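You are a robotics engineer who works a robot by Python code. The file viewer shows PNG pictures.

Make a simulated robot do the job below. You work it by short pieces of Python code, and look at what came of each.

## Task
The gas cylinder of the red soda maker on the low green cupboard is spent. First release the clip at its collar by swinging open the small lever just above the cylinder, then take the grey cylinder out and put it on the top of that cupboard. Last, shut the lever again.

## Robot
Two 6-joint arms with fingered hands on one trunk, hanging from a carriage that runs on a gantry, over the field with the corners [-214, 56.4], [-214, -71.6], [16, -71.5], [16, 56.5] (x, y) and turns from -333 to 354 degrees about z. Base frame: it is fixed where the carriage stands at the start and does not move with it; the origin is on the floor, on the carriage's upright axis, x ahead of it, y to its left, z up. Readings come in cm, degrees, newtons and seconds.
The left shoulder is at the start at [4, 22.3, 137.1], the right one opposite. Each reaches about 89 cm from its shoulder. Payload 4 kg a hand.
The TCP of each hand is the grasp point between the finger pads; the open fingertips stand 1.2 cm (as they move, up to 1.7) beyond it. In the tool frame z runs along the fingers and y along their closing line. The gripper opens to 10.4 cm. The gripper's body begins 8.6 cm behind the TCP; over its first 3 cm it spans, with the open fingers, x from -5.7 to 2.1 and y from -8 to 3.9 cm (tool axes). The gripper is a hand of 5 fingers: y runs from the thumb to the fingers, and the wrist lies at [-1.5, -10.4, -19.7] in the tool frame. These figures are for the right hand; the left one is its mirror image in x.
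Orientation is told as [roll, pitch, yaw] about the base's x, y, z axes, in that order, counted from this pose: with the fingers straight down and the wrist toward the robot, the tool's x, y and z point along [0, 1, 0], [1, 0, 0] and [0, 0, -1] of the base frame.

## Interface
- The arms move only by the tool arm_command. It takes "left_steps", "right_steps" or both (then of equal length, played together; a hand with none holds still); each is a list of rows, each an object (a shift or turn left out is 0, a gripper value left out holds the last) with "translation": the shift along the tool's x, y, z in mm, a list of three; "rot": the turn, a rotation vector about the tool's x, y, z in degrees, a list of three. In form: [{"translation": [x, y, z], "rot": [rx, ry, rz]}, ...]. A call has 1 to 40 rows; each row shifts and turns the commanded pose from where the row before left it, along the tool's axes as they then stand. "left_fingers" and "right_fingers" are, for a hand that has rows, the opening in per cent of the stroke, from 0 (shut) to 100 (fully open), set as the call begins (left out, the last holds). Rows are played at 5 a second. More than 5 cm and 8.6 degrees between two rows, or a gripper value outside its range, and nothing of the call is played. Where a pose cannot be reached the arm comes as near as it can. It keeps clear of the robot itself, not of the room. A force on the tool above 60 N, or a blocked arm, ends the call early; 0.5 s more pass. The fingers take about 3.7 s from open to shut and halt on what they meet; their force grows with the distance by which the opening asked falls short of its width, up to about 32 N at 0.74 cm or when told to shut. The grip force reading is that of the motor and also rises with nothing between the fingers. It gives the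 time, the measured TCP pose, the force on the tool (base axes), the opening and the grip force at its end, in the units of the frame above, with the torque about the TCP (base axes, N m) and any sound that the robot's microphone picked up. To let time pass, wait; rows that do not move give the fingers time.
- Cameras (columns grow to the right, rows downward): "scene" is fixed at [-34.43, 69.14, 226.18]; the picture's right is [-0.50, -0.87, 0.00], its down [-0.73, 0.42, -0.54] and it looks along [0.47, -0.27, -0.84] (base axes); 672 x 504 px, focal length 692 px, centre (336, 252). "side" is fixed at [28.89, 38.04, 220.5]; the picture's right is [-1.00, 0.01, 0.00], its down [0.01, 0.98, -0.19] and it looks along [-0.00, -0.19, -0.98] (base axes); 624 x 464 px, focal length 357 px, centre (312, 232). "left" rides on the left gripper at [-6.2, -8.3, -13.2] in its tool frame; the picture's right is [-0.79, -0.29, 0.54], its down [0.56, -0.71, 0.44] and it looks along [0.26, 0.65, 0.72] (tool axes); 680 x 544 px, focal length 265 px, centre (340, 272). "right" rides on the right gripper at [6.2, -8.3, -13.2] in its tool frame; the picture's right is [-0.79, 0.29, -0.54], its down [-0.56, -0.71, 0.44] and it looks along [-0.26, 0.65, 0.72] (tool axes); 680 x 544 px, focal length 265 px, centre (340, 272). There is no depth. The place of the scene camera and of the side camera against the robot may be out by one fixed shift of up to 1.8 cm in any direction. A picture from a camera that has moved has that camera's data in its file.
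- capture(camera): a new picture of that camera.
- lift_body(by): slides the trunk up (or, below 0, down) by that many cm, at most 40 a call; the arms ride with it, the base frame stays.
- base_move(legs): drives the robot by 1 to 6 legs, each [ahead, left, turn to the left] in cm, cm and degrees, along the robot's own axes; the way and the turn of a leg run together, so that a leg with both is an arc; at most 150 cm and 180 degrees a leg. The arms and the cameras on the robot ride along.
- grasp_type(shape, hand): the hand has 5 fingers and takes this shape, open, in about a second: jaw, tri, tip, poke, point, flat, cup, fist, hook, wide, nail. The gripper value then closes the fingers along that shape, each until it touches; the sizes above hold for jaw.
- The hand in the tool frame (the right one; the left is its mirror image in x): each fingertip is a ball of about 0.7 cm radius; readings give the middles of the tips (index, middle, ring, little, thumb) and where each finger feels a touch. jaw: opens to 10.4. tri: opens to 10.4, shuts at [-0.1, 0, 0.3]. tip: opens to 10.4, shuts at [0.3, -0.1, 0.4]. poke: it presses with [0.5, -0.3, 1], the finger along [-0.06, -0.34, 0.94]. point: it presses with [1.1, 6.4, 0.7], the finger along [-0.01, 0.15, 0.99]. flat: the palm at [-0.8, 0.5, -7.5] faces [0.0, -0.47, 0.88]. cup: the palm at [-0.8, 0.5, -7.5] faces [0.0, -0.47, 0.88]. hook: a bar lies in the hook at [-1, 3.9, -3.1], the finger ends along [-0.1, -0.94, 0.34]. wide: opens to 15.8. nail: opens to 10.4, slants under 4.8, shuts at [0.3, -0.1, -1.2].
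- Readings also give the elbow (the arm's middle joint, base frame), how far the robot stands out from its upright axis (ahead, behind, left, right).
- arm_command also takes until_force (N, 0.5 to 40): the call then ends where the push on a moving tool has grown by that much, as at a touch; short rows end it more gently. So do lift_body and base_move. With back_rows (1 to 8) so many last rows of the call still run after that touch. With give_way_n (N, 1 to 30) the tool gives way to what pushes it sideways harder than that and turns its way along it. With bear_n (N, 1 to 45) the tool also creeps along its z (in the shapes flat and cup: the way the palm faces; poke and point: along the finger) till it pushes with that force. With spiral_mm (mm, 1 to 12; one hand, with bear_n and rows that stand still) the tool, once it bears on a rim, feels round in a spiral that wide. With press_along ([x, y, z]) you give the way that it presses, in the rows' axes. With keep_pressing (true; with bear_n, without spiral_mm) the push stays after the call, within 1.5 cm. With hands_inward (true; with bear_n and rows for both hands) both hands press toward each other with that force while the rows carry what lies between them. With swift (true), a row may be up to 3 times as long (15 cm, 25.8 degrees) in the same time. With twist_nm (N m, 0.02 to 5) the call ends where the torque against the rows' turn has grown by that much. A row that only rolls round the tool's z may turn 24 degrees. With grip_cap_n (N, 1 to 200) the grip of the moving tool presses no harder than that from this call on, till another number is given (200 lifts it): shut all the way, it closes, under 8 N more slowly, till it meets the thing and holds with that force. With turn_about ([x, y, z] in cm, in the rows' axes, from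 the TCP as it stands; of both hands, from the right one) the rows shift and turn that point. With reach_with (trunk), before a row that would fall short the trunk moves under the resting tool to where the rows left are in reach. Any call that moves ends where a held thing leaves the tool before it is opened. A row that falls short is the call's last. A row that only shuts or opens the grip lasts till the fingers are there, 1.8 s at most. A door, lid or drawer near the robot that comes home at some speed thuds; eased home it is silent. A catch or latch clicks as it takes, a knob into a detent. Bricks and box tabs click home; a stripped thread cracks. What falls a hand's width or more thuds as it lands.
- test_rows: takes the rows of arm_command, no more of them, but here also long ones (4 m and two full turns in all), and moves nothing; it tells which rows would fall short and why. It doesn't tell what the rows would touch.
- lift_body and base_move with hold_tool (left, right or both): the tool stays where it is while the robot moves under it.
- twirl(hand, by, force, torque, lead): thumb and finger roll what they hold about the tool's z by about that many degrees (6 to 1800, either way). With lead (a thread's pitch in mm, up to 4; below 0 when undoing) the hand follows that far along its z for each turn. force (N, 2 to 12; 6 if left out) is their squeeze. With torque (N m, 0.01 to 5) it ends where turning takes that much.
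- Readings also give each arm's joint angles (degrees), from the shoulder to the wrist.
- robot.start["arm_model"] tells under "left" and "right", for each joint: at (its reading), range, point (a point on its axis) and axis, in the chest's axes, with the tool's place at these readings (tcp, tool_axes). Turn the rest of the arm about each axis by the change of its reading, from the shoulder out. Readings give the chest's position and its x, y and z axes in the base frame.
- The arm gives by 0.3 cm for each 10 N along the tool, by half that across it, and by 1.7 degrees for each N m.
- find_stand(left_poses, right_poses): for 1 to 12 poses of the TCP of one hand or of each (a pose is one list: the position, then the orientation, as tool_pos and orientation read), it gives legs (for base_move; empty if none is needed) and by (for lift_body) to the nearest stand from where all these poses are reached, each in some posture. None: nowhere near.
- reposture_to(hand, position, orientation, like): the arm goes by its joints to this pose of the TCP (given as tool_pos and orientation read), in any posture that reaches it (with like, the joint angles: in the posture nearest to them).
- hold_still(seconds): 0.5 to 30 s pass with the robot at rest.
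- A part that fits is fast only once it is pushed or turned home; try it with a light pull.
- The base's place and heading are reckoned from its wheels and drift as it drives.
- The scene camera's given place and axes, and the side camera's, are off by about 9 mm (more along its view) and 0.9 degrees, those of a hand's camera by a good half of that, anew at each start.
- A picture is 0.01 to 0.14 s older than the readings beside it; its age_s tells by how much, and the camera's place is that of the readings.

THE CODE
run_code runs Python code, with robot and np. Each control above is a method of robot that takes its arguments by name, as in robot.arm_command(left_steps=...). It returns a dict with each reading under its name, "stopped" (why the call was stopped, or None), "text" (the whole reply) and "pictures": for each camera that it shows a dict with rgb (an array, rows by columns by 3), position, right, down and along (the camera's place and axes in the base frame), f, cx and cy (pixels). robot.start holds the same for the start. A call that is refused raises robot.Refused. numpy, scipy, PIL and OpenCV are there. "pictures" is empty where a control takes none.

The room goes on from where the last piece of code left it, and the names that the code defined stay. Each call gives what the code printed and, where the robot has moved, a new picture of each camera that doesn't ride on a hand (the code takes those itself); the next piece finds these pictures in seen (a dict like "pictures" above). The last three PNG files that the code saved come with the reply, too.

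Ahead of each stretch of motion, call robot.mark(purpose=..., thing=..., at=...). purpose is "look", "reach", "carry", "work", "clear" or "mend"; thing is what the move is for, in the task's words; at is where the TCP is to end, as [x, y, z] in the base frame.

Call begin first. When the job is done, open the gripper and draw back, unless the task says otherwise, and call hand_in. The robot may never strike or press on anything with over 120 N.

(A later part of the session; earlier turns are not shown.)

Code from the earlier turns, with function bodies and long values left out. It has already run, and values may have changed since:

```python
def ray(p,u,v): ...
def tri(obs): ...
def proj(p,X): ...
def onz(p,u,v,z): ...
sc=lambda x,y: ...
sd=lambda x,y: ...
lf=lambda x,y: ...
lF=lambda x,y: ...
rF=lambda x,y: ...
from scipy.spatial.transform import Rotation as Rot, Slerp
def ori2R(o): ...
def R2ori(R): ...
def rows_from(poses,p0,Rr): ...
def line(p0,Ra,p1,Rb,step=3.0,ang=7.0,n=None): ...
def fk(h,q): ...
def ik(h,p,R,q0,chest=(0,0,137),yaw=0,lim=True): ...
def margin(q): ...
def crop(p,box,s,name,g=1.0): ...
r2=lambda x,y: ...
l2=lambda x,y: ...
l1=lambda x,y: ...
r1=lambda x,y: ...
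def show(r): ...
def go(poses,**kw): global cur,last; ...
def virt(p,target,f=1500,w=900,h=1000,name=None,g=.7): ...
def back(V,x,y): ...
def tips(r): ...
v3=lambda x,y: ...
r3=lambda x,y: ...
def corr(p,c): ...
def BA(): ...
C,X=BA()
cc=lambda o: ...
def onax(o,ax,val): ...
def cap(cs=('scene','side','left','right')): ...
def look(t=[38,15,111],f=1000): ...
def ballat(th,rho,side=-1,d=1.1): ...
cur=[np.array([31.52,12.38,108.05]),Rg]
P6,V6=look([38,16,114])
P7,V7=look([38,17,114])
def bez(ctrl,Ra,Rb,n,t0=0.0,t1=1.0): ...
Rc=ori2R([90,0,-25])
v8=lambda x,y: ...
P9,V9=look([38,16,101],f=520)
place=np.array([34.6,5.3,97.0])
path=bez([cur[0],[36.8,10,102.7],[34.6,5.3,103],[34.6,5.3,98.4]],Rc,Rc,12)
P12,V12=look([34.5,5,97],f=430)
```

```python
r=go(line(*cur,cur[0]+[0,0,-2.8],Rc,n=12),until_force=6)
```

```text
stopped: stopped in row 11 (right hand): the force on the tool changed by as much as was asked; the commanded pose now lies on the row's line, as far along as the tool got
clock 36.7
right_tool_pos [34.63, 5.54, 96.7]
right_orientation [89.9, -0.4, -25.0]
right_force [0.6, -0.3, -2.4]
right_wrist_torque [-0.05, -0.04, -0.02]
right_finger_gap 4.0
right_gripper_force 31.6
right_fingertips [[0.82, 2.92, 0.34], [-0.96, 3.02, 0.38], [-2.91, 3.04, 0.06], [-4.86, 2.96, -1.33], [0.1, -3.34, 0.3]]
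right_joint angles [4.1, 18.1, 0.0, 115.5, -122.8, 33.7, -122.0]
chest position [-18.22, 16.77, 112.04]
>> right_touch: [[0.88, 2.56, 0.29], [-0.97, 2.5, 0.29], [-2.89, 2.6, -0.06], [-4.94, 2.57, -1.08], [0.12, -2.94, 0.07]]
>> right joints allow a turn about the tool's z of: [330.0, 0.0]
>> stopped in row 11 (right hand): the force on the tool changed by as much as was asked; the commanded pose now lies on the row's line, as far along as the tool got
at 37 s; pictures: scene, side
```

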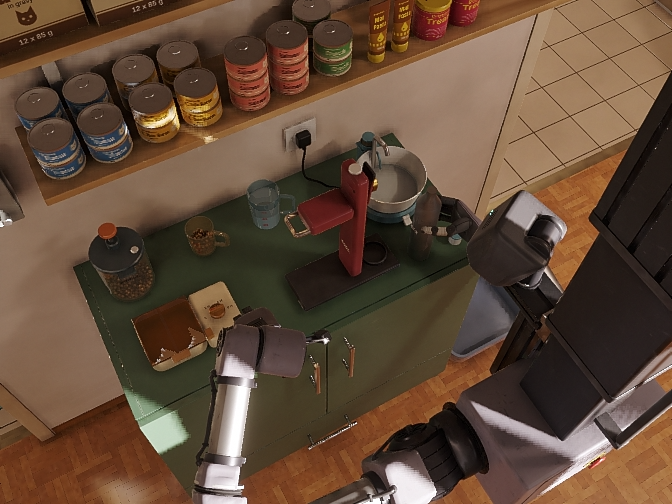

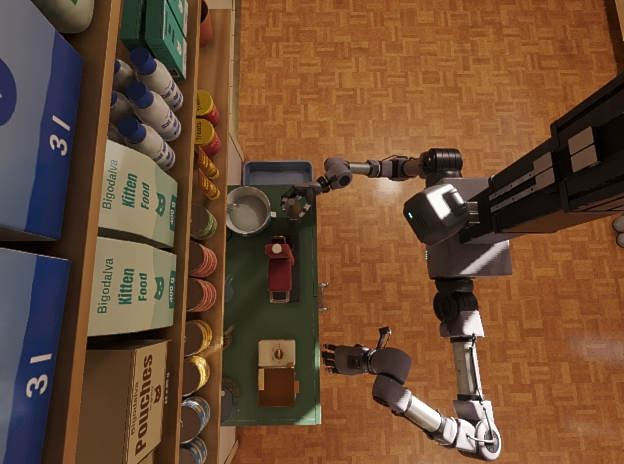

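```python
cur=[np.array([34.6,5.4,96.75]),Rc]
robot.mark(purpose="clear",thing="grey cylinder",at=[34.6,5.4,96.7])
r=go([(cur[0]+[0,0,-.08],Rc)]*3,right_fingers=85)
P13,V13=look([34.5,5,97],f=430)
crop(P13['scene'],(350,160,480,290),7,'b.png',.7)
ch=np.array(r['chest position']);tipT=np.array([1.18,6.28,0])
np.set_printoptions(precision=1)
for o in ([0,-35,25],[0,-25,25],[20,-30,20],[25,-30,10],[30,-25,0]):
    R=ori2R(o);q=np.array([50,10,0,100,-150,60,-60.]);print(o,'z',R[:,2].round(2).tolist())
    for b in ([37.5,18,124],[37.8,19.9,118.9],[37.8,12.4,110.4]):
        q,e,J=ik('right',np.array(b)-R@tipT,R,q,ch);print('   ',q,round(e,2),J[3],J[5])
```

```text
stopped: None
clock 38.9
right_tool_pos [34.63, 5.37, 96.44]
right_orientation [90.0, -0.1, -24.9]
right_force [-0.5, -0.1, -0.5]
right_wrist_torque [0.01, 0.02, -0.02]
right_finger_gap 8.83
right_gripper_force 0.2
right_fingertips [[0.96, 5.1, 0.43], [-1.04, 5.21, 0.43], [-3.07, 5.28, 0.04], [-5.34, 4.55, -1.41], [0.01, -5.28, 0.39]]
right_joint angles [3.9, 17.9, 0.0, 115.4, -122.6, 33.6, -122.3]
chest position [-18.21, 16.77, 112.05]
>> left_mean force: [-0.5, -0.08, -0.4]
>> right_mean force: [-0.28, -0.01, 0.05]
>> right joints allow a turn about the tool's z of: [330.0, 0.0]
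[0, -35, 25] z [0.52, 0.24, -0.82]
    [  64.3   -4.6    0.   119.8 -155.3  112.5 -172. ] 3.97 [18.  -2.8 99.9] [ 15.9   1.7 130.9]
    [  55.6   -5.5    0.   123.3 -155.3  108.7 -172. ] 5.82 [15.8 -2.2 95.2] [ 16.4   1.8 126.3]
    [  39.1   11.     0.   130.9 -145.8   94.8 -172. ] 3.43 [  9.4 -12.1  87.7] [ 15.2  -3.1 117.2]
[0, -25, 25] z [0.38, 0.18, -0.91]
    [  68.4   -4.2    0.   112.3 -153.1  115.  -172. ] 4.4 [ 18.8  -3.  102.2] [ 18.3   1.7 133.3]
    [  61.    -6.7    0.   116.7 -155.6  115.  -172. ] 5.43 [17.2 -1.5 98.1] [ 18.4   2.6 129.3]
    [  47.1    8.     0.   126.1 -146.1  108.5 -172. ] 3.41 [ 12.8 -10.3  91.1] [ 16.7  -2.6 121.2]
[20, -30, 20] z [0.32, 0.48, -0.81]
    [  64.3   -4.1    0.   113.2 -147.8  109.3 -164.6] 0.0 [18.  -3.1 99.9] [ 18.8   1.3 130.9]
    [  54.6   -9.1    0.   117.6 -153.6  106.3 -170.2] 0.0 [15.2 -0.1 94.8] [ 19.1   3.2 125.8]
    [  40.6   10.7    0.   121.5 -136.1   92.4 -167.9] 0.0 [ 10.1 -11.9  88.4] [ 19.1  -4.3 117.3]
[25, -30, 10] z [0.37, 0.49, -0.78]
    [  62.2   -9.1    0.   118.7 -158.4  111.7 -160.9] 0.0 [17.3 -0.1 98.9] [ 16.9   3.4 130.1]
    [  51.6  -14.8    0.   122.8 -164.   107.3 -167.7] 0.22 [13.8  3.2 93.8] [ 17.3   5.1 125. ]
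    [  38.3    6.5    0.   126.9 -145.2   94.1 -161.5] 0.0 [ 9.4 -9.4 87.1] [ 17.2  -2.2 116.5]
[30, -25, 0] z [0.37, 0.5, -0.78]
    [  62.9  -11.6    0.   119.4 -164.   115.  -154.3] 1.3 [17.2  1.4 99.4] [ 16.4   4.5 130.7]
    [  53.6  -13.6    0.   122.4 -164.   110.7 -157.9] 2.51 [14.5  2.6 94.6] [ 17.2   4.8 125.9]
    [  39.2   -0.1    0.   130.3 -156.   102.4 -155.4] 0.0 [ 9.9 -5.5 87.3] [ 16.    0.2 117.6]
at 39 s; pictures: scene, side, a.png, c.png, b.png
```

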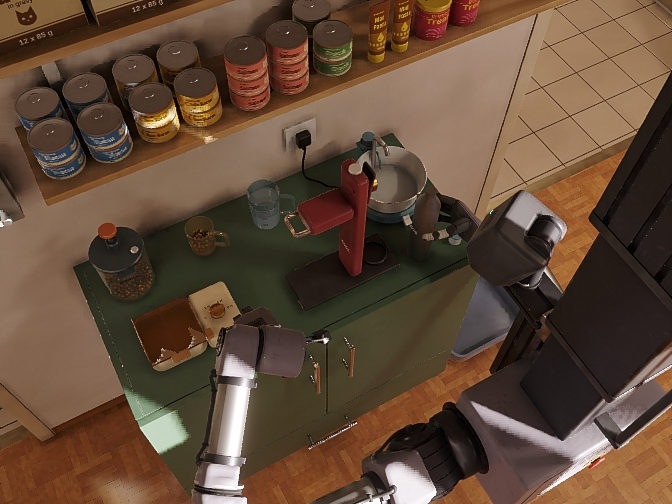

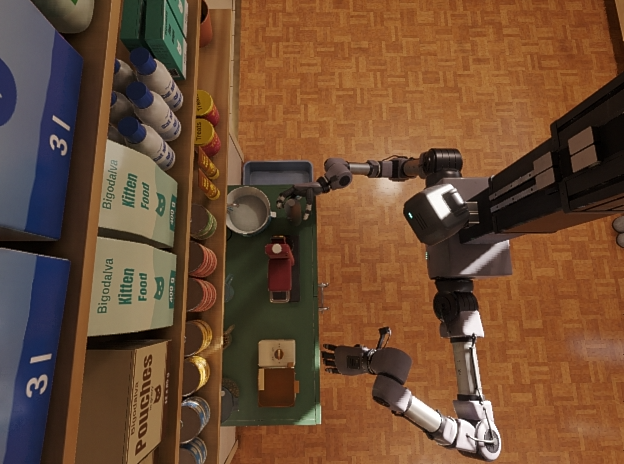

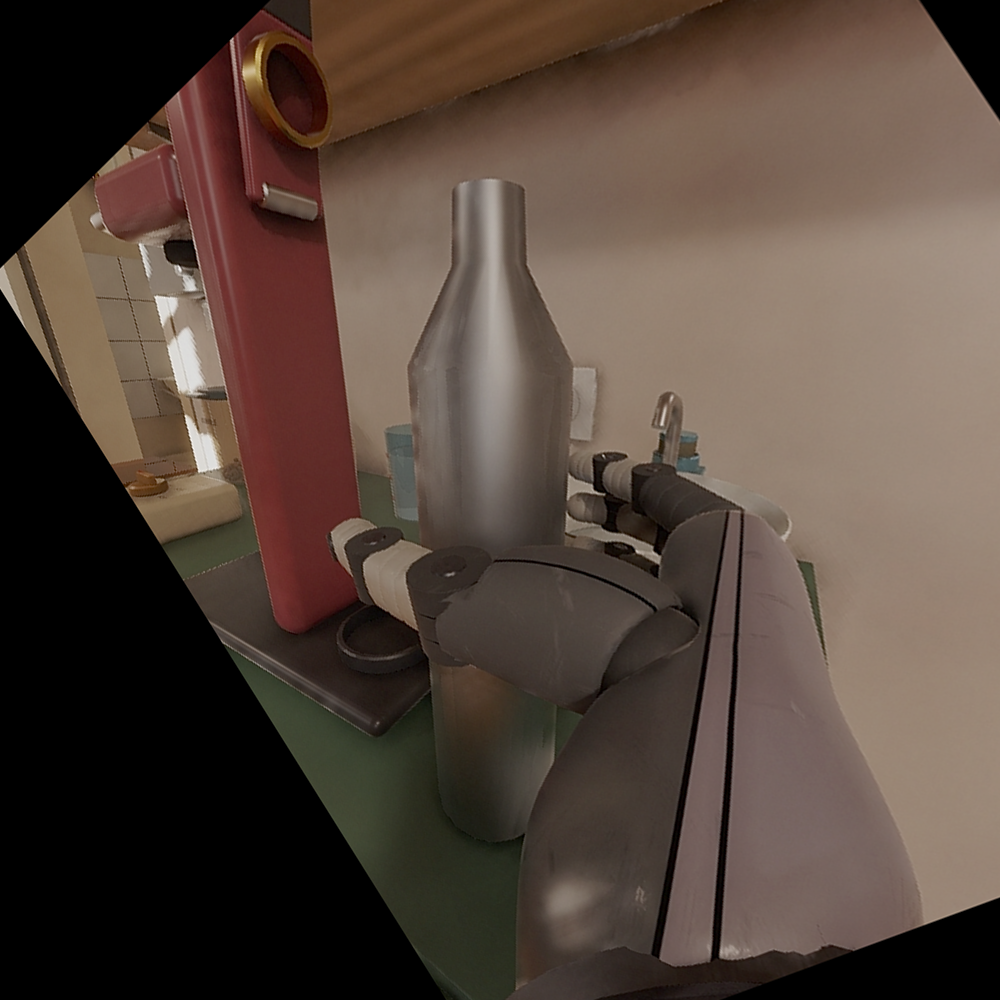

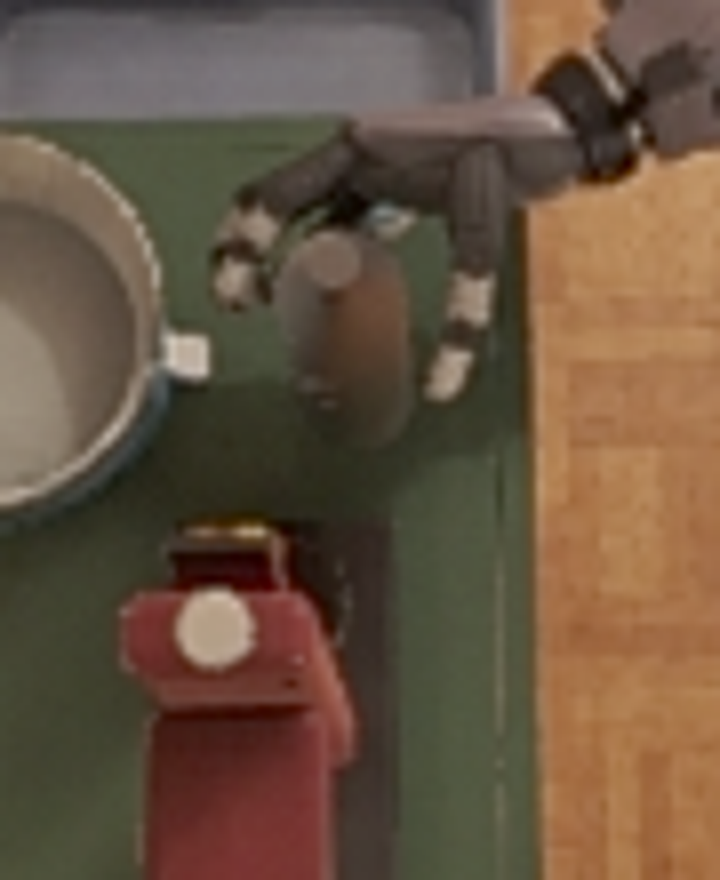

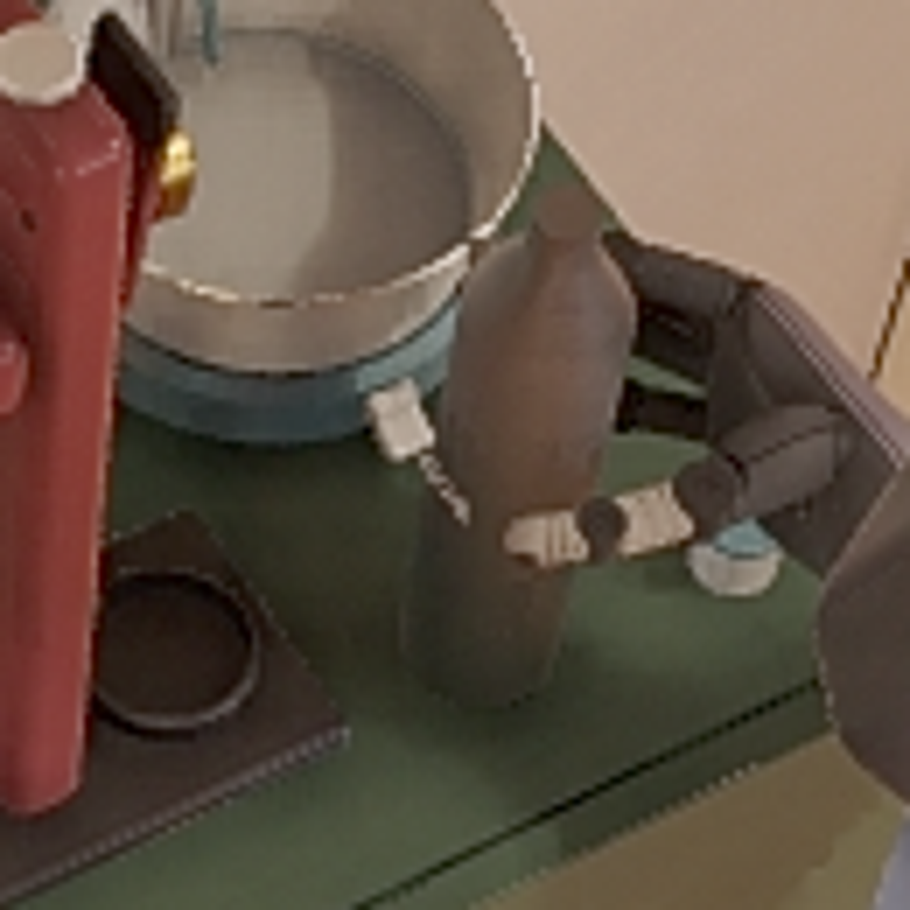

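```python
S=np.array([[1.15,6.2,-1.5,.9],[1.1,5.8,-3.4,.95],[1,4.4,-5.4,1],[1,3,-7.4,1.3],
[1.87,3.1,-2.76,.9],[1.9,1,-2.5,1.1],[1.7,-1.5,-4.6,1.3],[1.3,-2.2,-8.3,1.8],
[-1,3,-3.2,1],[-1,1,-3.5,.9],[-1,-.7,-5.7,.8],[-2.9,3,-3.4,1],[-2.8,.8,-3.8,.9],[-2.6,-1,-6.3,.8],[-4.9,2.5,-4.2,1],[-4.6,.6,-4.6,.9],[-4.1,-1.1,-6.7,.8],
[-4.8,2.3,-8,1.3],[-4,-2,-10,2],[-1.5,-4.5,-12,3.5],[-1.5,-7,-15,4.5],[-1.5,-10.4,-19.7,6],[6.2,-8.3,-13.2,2.5]])
def dbox(p,lo,hi): return np.linalg.norm(np.maximum(np.maximum(np.array(lo)-p,p-np.array(hi)),0),axis=-1)
def dcyl(p):
    rr=np.hypot(p[:,0]-34.5,p[:,1]-5.2)
    return np.minimum(np.hypot(np.maximum(rr-1.2,0),np.maximum(p[:,2]-107.1,0)),np.hypot(np.maximum(rr-2.8,0),np.maximum(p[:,2]-103,0)))
def clear(R):
    a=np.array([37.8,19.95,118.8])-R@tipT+S[:,:3]@R.T
    b=np.array([37.8,12.4,110.3])-R@tipT+S[:,:3]@R.T
    return (dbox(a,[34.1,20.9,80],[41.9,24.4,119.7])-S[:,3]).min(),(dbox(a[1:],[36.1,18.6,109],[39.9,19.6,118.4])-S[1:,3]).min(),(dbox(b[1:],[36.1,11.2,109],[39.9,20,109.7])-S[1:,3]).min(),(dcyl(b)-S[:,3]).min()
res=[]
for ro in (20,30,40,50,60):
  for pi in (-30,-15,0,15):
    for ya in (-20,0,20,40):
        R=ori2R([ro,pi,ya]);cl=clear(R)
        if cl[3]<1.5 or min(cl[1:3])<.3: continue
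        for dz in (0,20):
            q=np.array([50,0,0,110,-140,90,-140.]);ms=[];ok=True
            for b in ([37.5,18,123],[37.8,19.9,118.9],[37.8,12.4,110.4]):
                q,e,J=ik('right',np.array(b)-R@tipT,R,q,ch+[0,0,dz]);ms.append(margin(q));ok&=e<.1
            if ok: res.append([min(ms),dz,ro,pi,ya,np.degrees(Rot.from_matrix(Rc.T@R).magnitude()),*cl])
for x in sorted(res,key=lambda x:-x[0])[:30]: print(np.array(x))
```

```text
[ 5.1 20.  40.   0.  20.  66.3  1.   2.1  2.4  1.8]
[ 1.8 20.  40.   0.   0.  55.5  1.1  2.1  2.4  1.5]
[ 1.7  0.  50.   0.  40.  75.2  1.   1.8  2.   2.1]
[  0.3   0.   30.  -15.   20.   70.2   0.9   1.9   2.1   1.9]
at 39 s; pictures: none, as the robot has not moved
```

```python
tipT=np.array([.55,-.06,.35])
S[:4]=[[.65,.45,-1.05,.9],[.8,1.4,-2.9,.95],[.9,2.2,-5.1,1],[1,3,-7.4,1.3]]
S[4:7]=[[-.5,-2,-3.5,.9],[.5,-3.5,-4,1.1],[1,-4.2,-6,1.3]]
res=[]
for ro in (35,40,45,50,55):
  for pi in (-40,-30,-20,-10,0):
    for ya in (-10,0,10,20,30):
        R=ori2R([ro,pi,ya]);cl=clear(R)
        if cl[3]<2 or min(cl[1:3])<.3: continue
        fd=R@[-.06,-.34,.94]
        for dz in (0,20):
            q=np.array([50,0,0,110,-140,90,-140.]);ms=[];ok=True
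            for b in ([37.5,18,122],[37.8,19.9,118.9],[37.8,12.4,110.4]):
                q,e,J=ik('right',np.array(b)-R@tipT,R,q,ch+[0,0,dz]);ms.append(margin(q));ok&=e<.1
            if ok: res.append([min(ms),dz,ro,pi,ya,np.degrees(Rot.from_matrix(Rc.T@R).magnitude()),np.degrees(np.arctan2(-fd[2],fd[1])),*cl])
for x in sorted(res,key=lambda x:-x[0])[:30]: print(np.array(x))
np.set_printoptions(precision=2)
v7=lambda x,y:back(V7,x,y)
s13=lambda x,y:(P13['scene'],350+x/7,160+y/7)
d13=lambda x,y:(P13['side'],250+x/8,170+y/8)
print('tip near: back/front edge',onax(v7(338,279),0,36.1),onax(v7(355,284),0,36.1),'far front',onax(v7(487,256),0,39.85))
print('v8 near front',onax(v8(411,48),0,36.1),'far',onax(v8(478,82),0,39.85))
print('side',onax(d13(220,535),2,118.3),onax(d13(220,555),2,118.3),onax(d13(150,592),2,119))
v9=lambda x,y:back(V9,x,y)
print('hinge',tri([cc(v9(352,197)),cc(v8(408,297)),cc(r1(195,140))]))
print('column far edge',onax(v9(424,300),0,41.6),onax(v3(458,300),0,41.8),onax(v7(438,225),0,41.7))
print('column top',onax(v7(385,180),1,22),onax(back(V6,380,204),1,21.8))
```

```text
[ 18.9   0.   55.  -10.   10.   47.9  43.    1.1   1.9   2.1   3.4]
[ 17.9   0.   50.  -20.   10.   51.6  48.    1.    2.    2.3   3.7]
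[ 17.7   0.   55.  -20.   10.   48.6  43.5   1.1   2.    2.2   3.3]
[ 17.5   0.   45.  -20.   10.   54.8  52.5   1.    2.1   2.3   4.1]
[17.1 20.  55.   0.   0.  42.8 38.7  1.1  1.8  2.   2.4]
[ 16.9   0.   55.  -20.    0.   43.7  42.3   1.1   1.8   2.    2.6]
[ 16.4   0.   55.  -30.    0.   47.2  42.7   1.1   1.7   1.9   2.4]
[ 16.3   0.   55.  -10.    0.   42.1  41.    1.1   1.9   2.1   2.7]
[ 15.4   0.   55.  -10.   20.   54.8  46.2   1.    1.7   2.    4.1]
[ 15.    0.   50.  -10.   10.   51.2  47.9   1.    2.    2.2   3.9]
[ 14.7   0.   50.  -10.   20.   57.6  51.1   0.9   1.9   2.1   4.4]
[14.6 20.  50.   0.   0.  46.9 43.7  1.1  1.9  2.1  2.8]
[ 14.4   0.   50.  -20.    0.   47.2  46.9   1.1   1.8   2.    3.1]
[ 14.4   0.   50.  -30.    0.   50.3  47.1   1.1   1.7   1.9   2.9]
[ 14.3   0.   40.  -20.   10.   58.3  57.    0.9   2.1   2.3   4.4]
[ 13.4  20.   50.  -10.    0.   46.   45.7   1.1   2.    2.2   3. ]
[ 13.1   0.   45.  -10.   20.   60.7  55.9   0.8   2.    2.3   4.6]
[12.8  0.  55.   0.  20.  56.4 45.7  0.9  1.6  1.8  4.5]
[12.4  0.  55.   0.  10.  49.1 41.5  1.   1.7  1.9  3.5]
[ 12.1  20.   55.  -10.    0.   42.1  41.    1.1   1.9   2.1   2.7]
[ 12.    0.   50.  -10.    0.   46.   45.7   1.1   2.    2.2   3. ]
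[11.6  0.  55.   0.  30.  64.5 51.6  0.7  1.4  1.6  4.8]
[ 11.3   0.   45.  -10.   10.   54.8  52.7   0.9   2.2   2.4   4.2]
[ 11.2   0.   40.  -30.   10.   59.6  55.7   0.9   1.9   2.1   3.9]
[11.  20.  50.   0.  10.  52.7 46.7  1.   1.8  2.   3.8]
[ 11.    0.   45.  -30.   10.   56.5  51.5   1.    1.9   2.1   3.6]
[10.9 20.  55.   0.  10.  49.1 41.5  1.   1.7  1.9  3.5]
[10.7 20.  45.   0.  10.  56.4 51.9  0.9  1.9  2.1  4.1]
[ 10.5   0.   35.  -20.   10.   62.   61.4   0.8   2.2   2.4   4.7]
[ 10.5   0.   35.  -30.   10.   62.9  60.    0.8   1.9   2.1   4.2]
tip near: back/front edge [ 36.1   19.28 118.51] [ 36.1   18.82 118.46] far front [ 39.85  18.75 118.52]
v8 near front [ 36.1   18.46 118.15] far [ 39.85  18.69 118.54]
side [ 37.94  18.74 118.3 ] [ 37.94  19.48 118.3 ] [ 40.38  20.9  119.  ]
hinge (array([ 36.65,  20.03, 109.7 ]), [0.06, 0.09, 0.07])
column far edge [ 41.6   21.62 107.67] [ 41.8   22.23 115.48] [ 41.7   21.81 118.74]
column top [ 40.16  22.   119.87] [ 40.07  21.8  119.9 ]
at 39 s; pictures: none, as the robot has not moved
```

```python
Rp=ori2R([45,-20,10]);offp=Rp@tipT
SO=np.array([[1,5.1,.4,.75],[-1,5.2,.4,.75],[-3.1,5.3,0,.75],[-5.3,4.55,-1.4,.75],[-5.3,4.7,-4,.9],[-5,3,-7.5,1.3],[0,-5.3,.4,.8],[0,-5.6,-2,1],[0,-5,-5,1.3],[-4,-2,-10,2],[-1.5,-4.5,-12,3.5]])
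cur[0]=np.array([34.6,5.4,96.55])
pre=np.array([37.8,16.8,121.5])-offp
path=bez([cur[0],[34.3,4.8,112],[34.3,4.5,123],pre],Rc,Rp,20,.42,1.0)
print([round(float((dcyl(p+SO[:,:3]@R.T)-SO[:,3]).min()),1) for p,R in path])
rows=rows_from(path,*cur);print(max(np.linalg.norm(x['rot']) for x in rows))
t=robot.test_rows(right_steps=rows_from(path+[(np.array(b)-offp,Rp) for b in ([37.8,20.05,120],[37.8,20.05,118.6],[37.8,14.5,116.5],[37.8,12.4,110])],*cur))['text'];print(t)
if t.startswith('every') and min((dcyl(p+SO[:,:3]@R.T)-SO[:,3]).min() for p,R in path)>.9:
    robot.mark(purpose="reach",thing="small lever",at=pre.round(1).tolist())
    r=go(path)
    r=robot.grasp_type(shape='poke',hand='right');last=r;show(r)
    P14,V14=look([38,18,117],f=1100)
```

```text
[1.2, 1.2, 1.2, 1.2, 1.2, 1.2, 1.2, 1.2, 2.5, 3.2, 4.5, 6.3, 8.2, 10.0, 11.6, 12.9, 13.5, 14.0, 14.3, 14.6]
5.895931648179107
every row is in reach
right fingertips at the last pose, as now bent (base frame): [[42.5, 13.5, 112.0], [43.3, 12.3, 110.7], [44.0, 10.6, 109.6], [44.1, 8.0, 108.8], [33.2, 11.1, 107.8]]
stopped: None
clock 43.5
right_tool_pos [38.01, 16.12, 121.44]
right_orientation [44.8, -19.9, 10.3]
right_force [0.3, -0.2, 0.2]
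right_wrist_torque [0.02, -0.02, 0.0]
right_finger_gap 8.83
right_gripper_force 0.2
right_fingertips [[0.96, 5.1, 0.43], [-1.04, 5.21, 0.43], [-3.07, 5.28, 0.04], [-5.34, 4.55, -1.41], [0.01, -5.28, 0.39]]
right_joint angles [64.8, 0.4, 0.0, 96.6, -135.7, 95.9, -149.0]
chest position [-18.22, 16.76, 112.05]
>> right joints allow a turn about the tool's z of: [30.0, -20.0]
stopped: None
clock 45.1
right_tool_pos [38.01, 16.13, 121.44]
right_orientation [44.9, -20.0, 10.2]
right_force [-0.6, -0.3, 0.8]
right_wrist_torque [-0.01, 0.0, -0.02]
right_finger_gap 0.01
right_gripper_force 0.1
right_fingertips [[0.63, 0.29, 0.41], [-0.99, -0.42, -4.57], [-2.56, -0.73, -5.2], [-4.14, -0.95, -5.59], [1.42, 0.08, -3.61]]
right_joint angles [64.8, 0.4, 0.0, 96.6, -135.7, 95.9, -148.9]
chest position [-18.22, 16.77, 112.05]
at 45 s; pictures: scene, side, a.png, b.png, c.png
```

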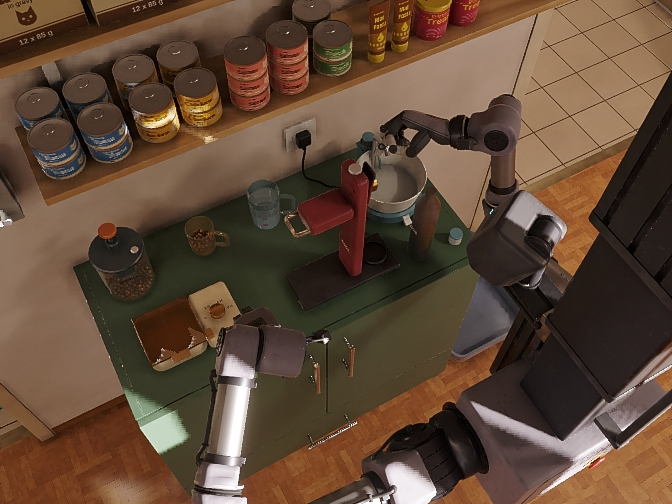

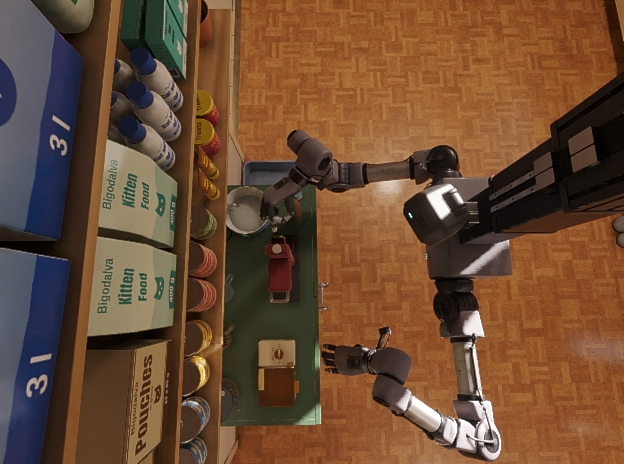

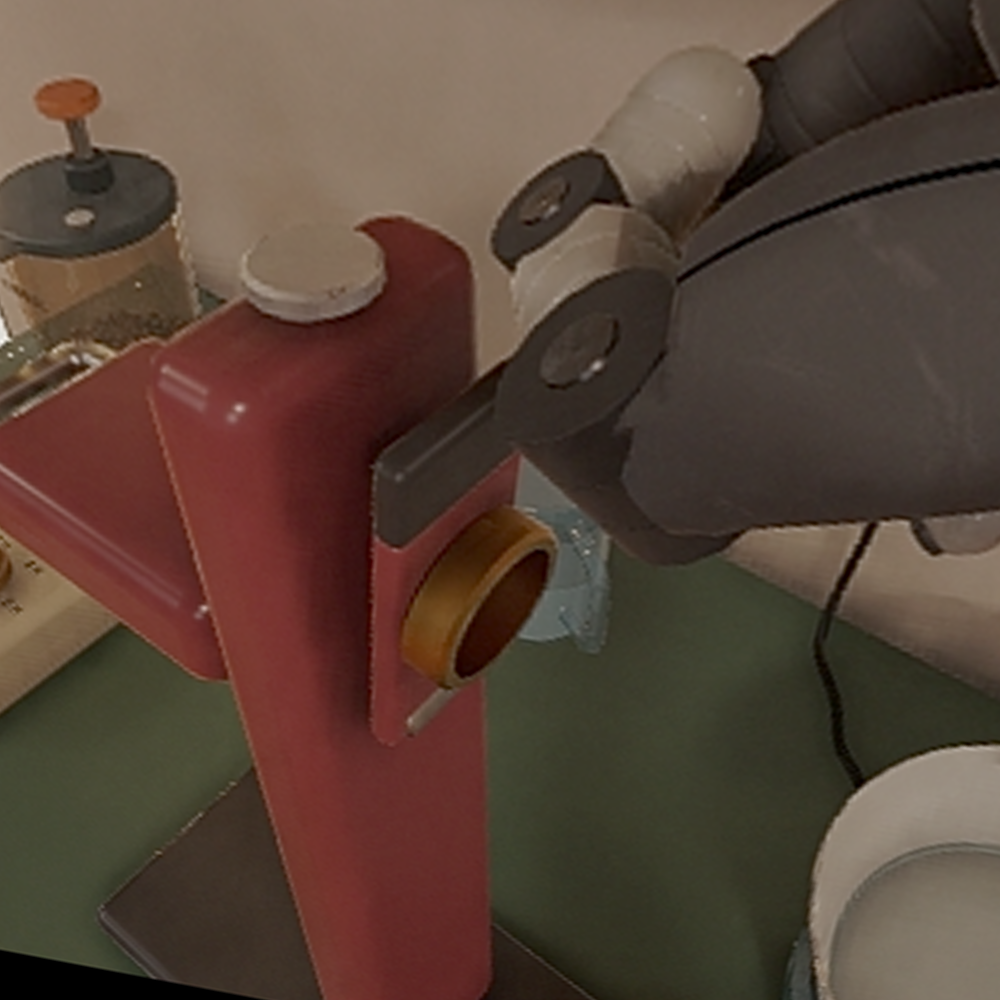

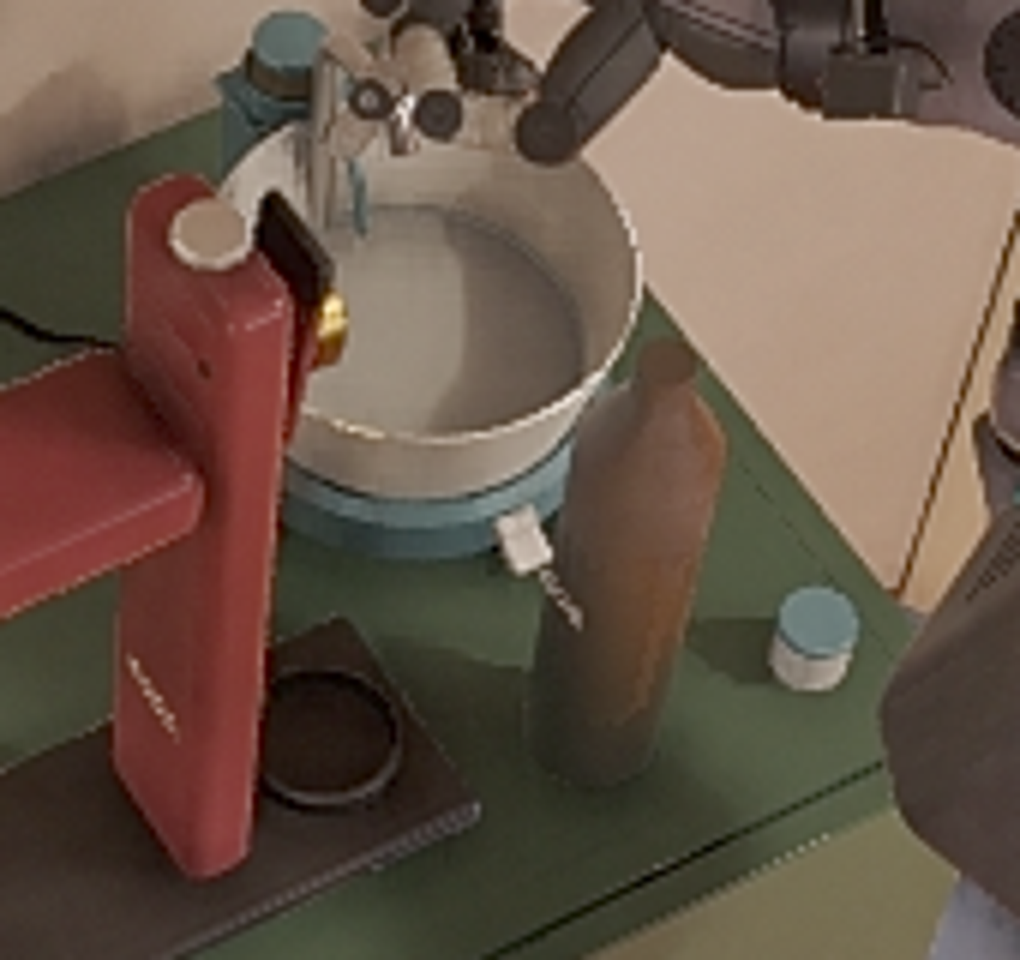

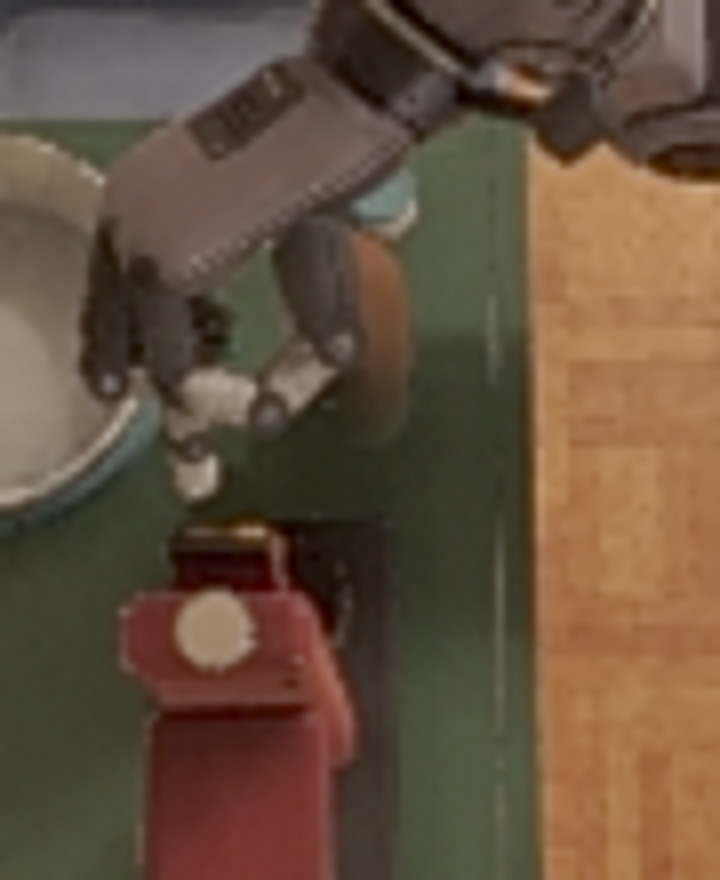

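```python
v14=lambda x,y:back(V14,x,y)
print('tip near back/front',onax(v14(376,461),0,36.15),onax(v14(399,478),0,36.15),tri([cc(v14(399,478)),cc(v7(355,284)),cc(v8(411,48))]))
print(tips(last)[0],onax((P14['side'],250+197/8,170+480/8),2,tips(last)[0][2]))
tipT=np.array([.6,.1,.4]);offp=Rp@tipT
b0=cur[0]+offp
path=[(p-offp,R) for p,R in bez([b0,[37.9,19.5,121.6],[37.9,20.1,120.8],[37.9,20.1,119.5]],Rp,Rp,7)]+[(np.array([37.9,20.1,z])-offp,Rp) for z in (119.25,119.0,118.8,118.6)]
robot.mark(purpose="reach",thing="small lever",at=path[-1][0].round(1).tolist())
r=go(path,until_force=3)
print(tips(r)[0])
P15,V15=look([38,19,117],f=1100)
```

```text
tip near back/front [ 36.15  19.18 118.77] [ 36.15  18.67 118.67] (array([ 36.33,  18.89, 118.42]), [0.03, 0.12, 0.09])
[ 38.1   16.89 121.68] [ 38.42  17.41 121.68]
stopped: None
clock 48.2
right_tool_pos [38.03, 19.36, 118.44]
right_orientation [44.9, -20.0, 10.2]
right_force [0.2, 0.5, 0.1]
right_wrist_torque [0.02, 0.03, 0.01]
right_finger_gap 0.01
right_gripper_force 0.2
right_fingertips [[0.47, 0.07, 0.39], [-1.0, -0.34, -4.67], [-2.6, -0.66, -5.56], [-4.28, -1.06, -6.23], [0.56, -0.38, -4.13]]
right_joint angles [60.2, -5.1, 0.0, 98.9, -141.3, 94.8, -151.2]
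chest position [-18.21, 16.78, 112.05]
>> right_touch: [[0.04, 0.09, -0.36], -, -, -, -]
>> right joints allow a turn about the tool's z of: [30.0, -20.0]
[ 37.97  19.97 118.52]
at 48 s; pictures: scene, side, a.png, b.png, c.png
```

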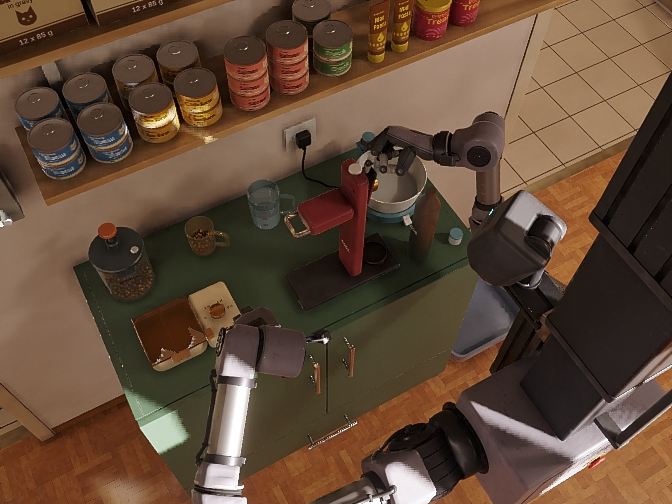

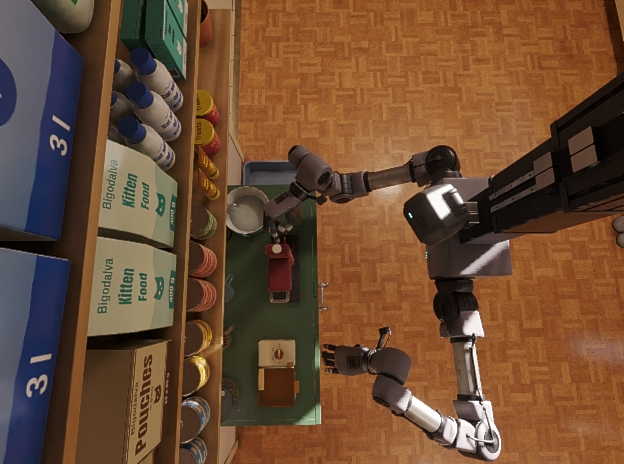

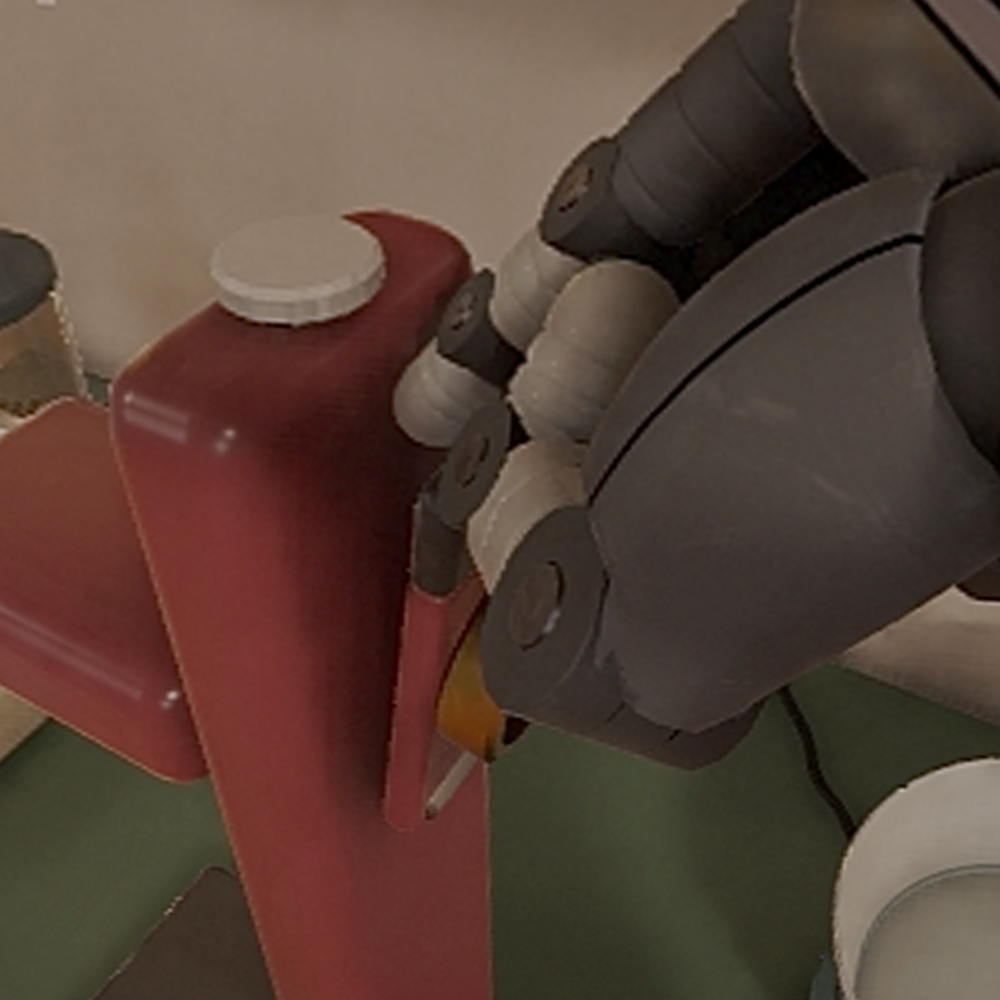

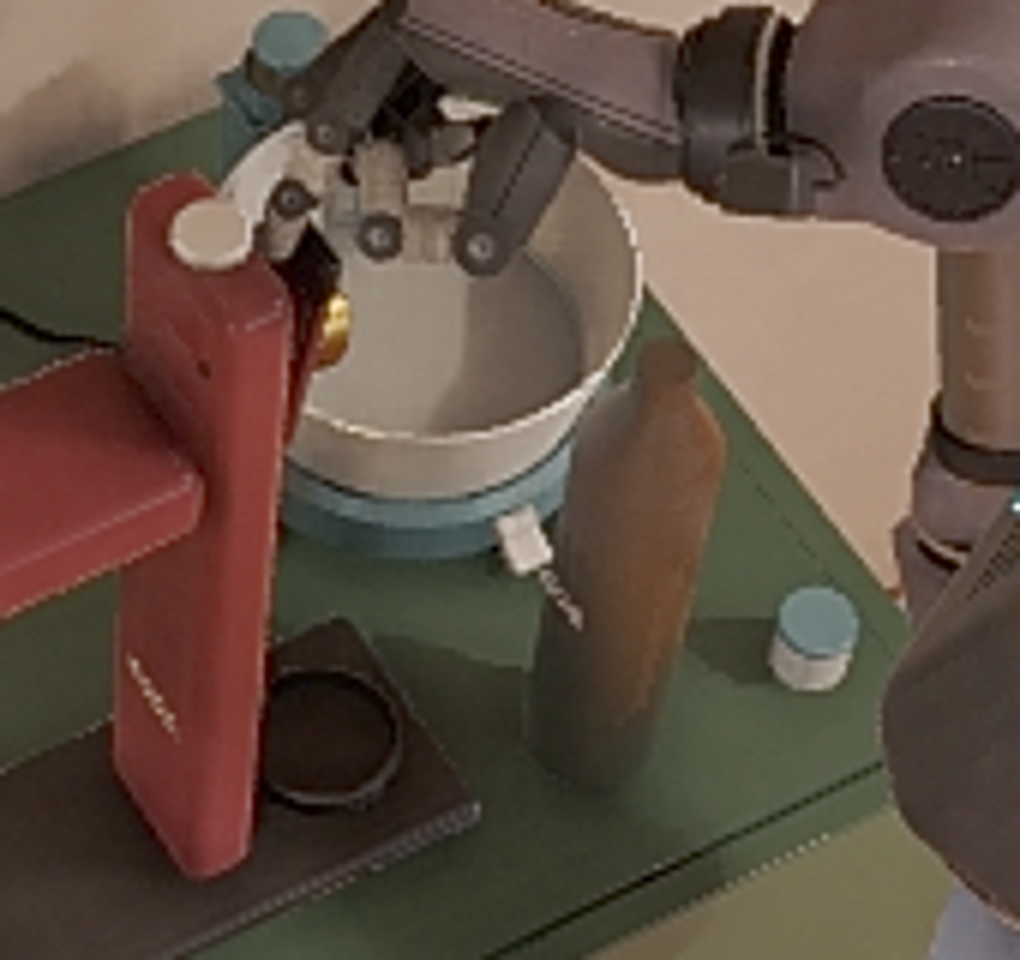

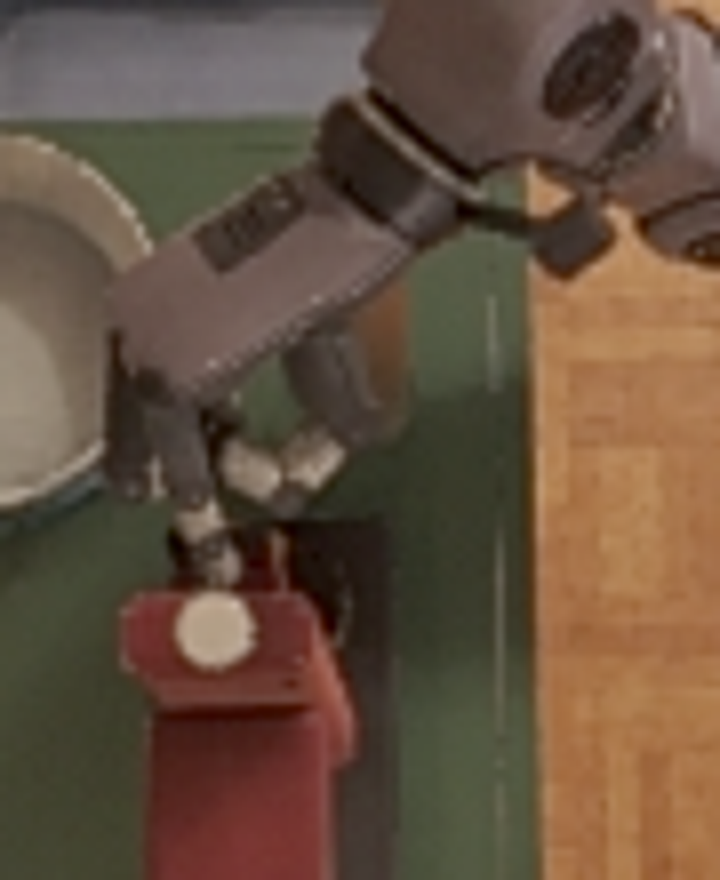

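```python
tipT=np.array([.47,.07,.39]);offp=Rp@tipT
bnow=tips(last)[0];bias=cur[0]+offp-bnow;print(bias)
H=np.array([37.95,20.0,109.7])
phs=list(np.arange(87,17,-3.3))+list(np.arange(15.5,3.9,-1.6))
def bp(ph):
    rho=np.interp(ph,[15,55,90],[7.75,8.45,8.82]);t=np.radians(ph)
    return H+rho*np.array([0,-np.cos(t),np.sin(t)])
path=[(bp(ph)-offp+bias*.5,Rp) for ph in phs];print(len(path))
robot.mark(purpose="work",thing="small lever: shut it",at=path[-1][0].round(1).tolist())
r=go(path,until_force=15)
print(tips(r)[0])
P16,V16=look([38,16,110],f=1100)
```

```text
[-0.05  0.04 -0.01]
30
stopped: None
clock 54.5
right_tool_pos [37.98, 11.63, 110.7]
right_orientation [45.2, -20.4, 10.3]
right_force [-1.7, -0.5, 10.1]
right_wrist_torque [0.08, -0.02, 0.02]
right_finger_gap 0.01
right_gripper_force 0.1
right_fingertips [[0.45, 0.03, 0.33], [-1.0, -0.34, -4.67], [-2.6, -0.66, -5.56], [-4.28, -1.06, -6.23], [0.6, -0.39, -4.12]]
right_joint angles [47.8, 9.2, 0.0, 103.4, -127.2, 86.5, -154.7]
chest position [-18.17, 16.76, 112.07]
>> right_touch: [[0.06, 0.35, 1.0], -, -, -, -]
>> right joints allow a turn about the tool's z of: [40.0, -10.0]
[ 37.88  12.17 110.79]
at 55 s; pictures: scene, side, a.png, b.png, c.png
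```

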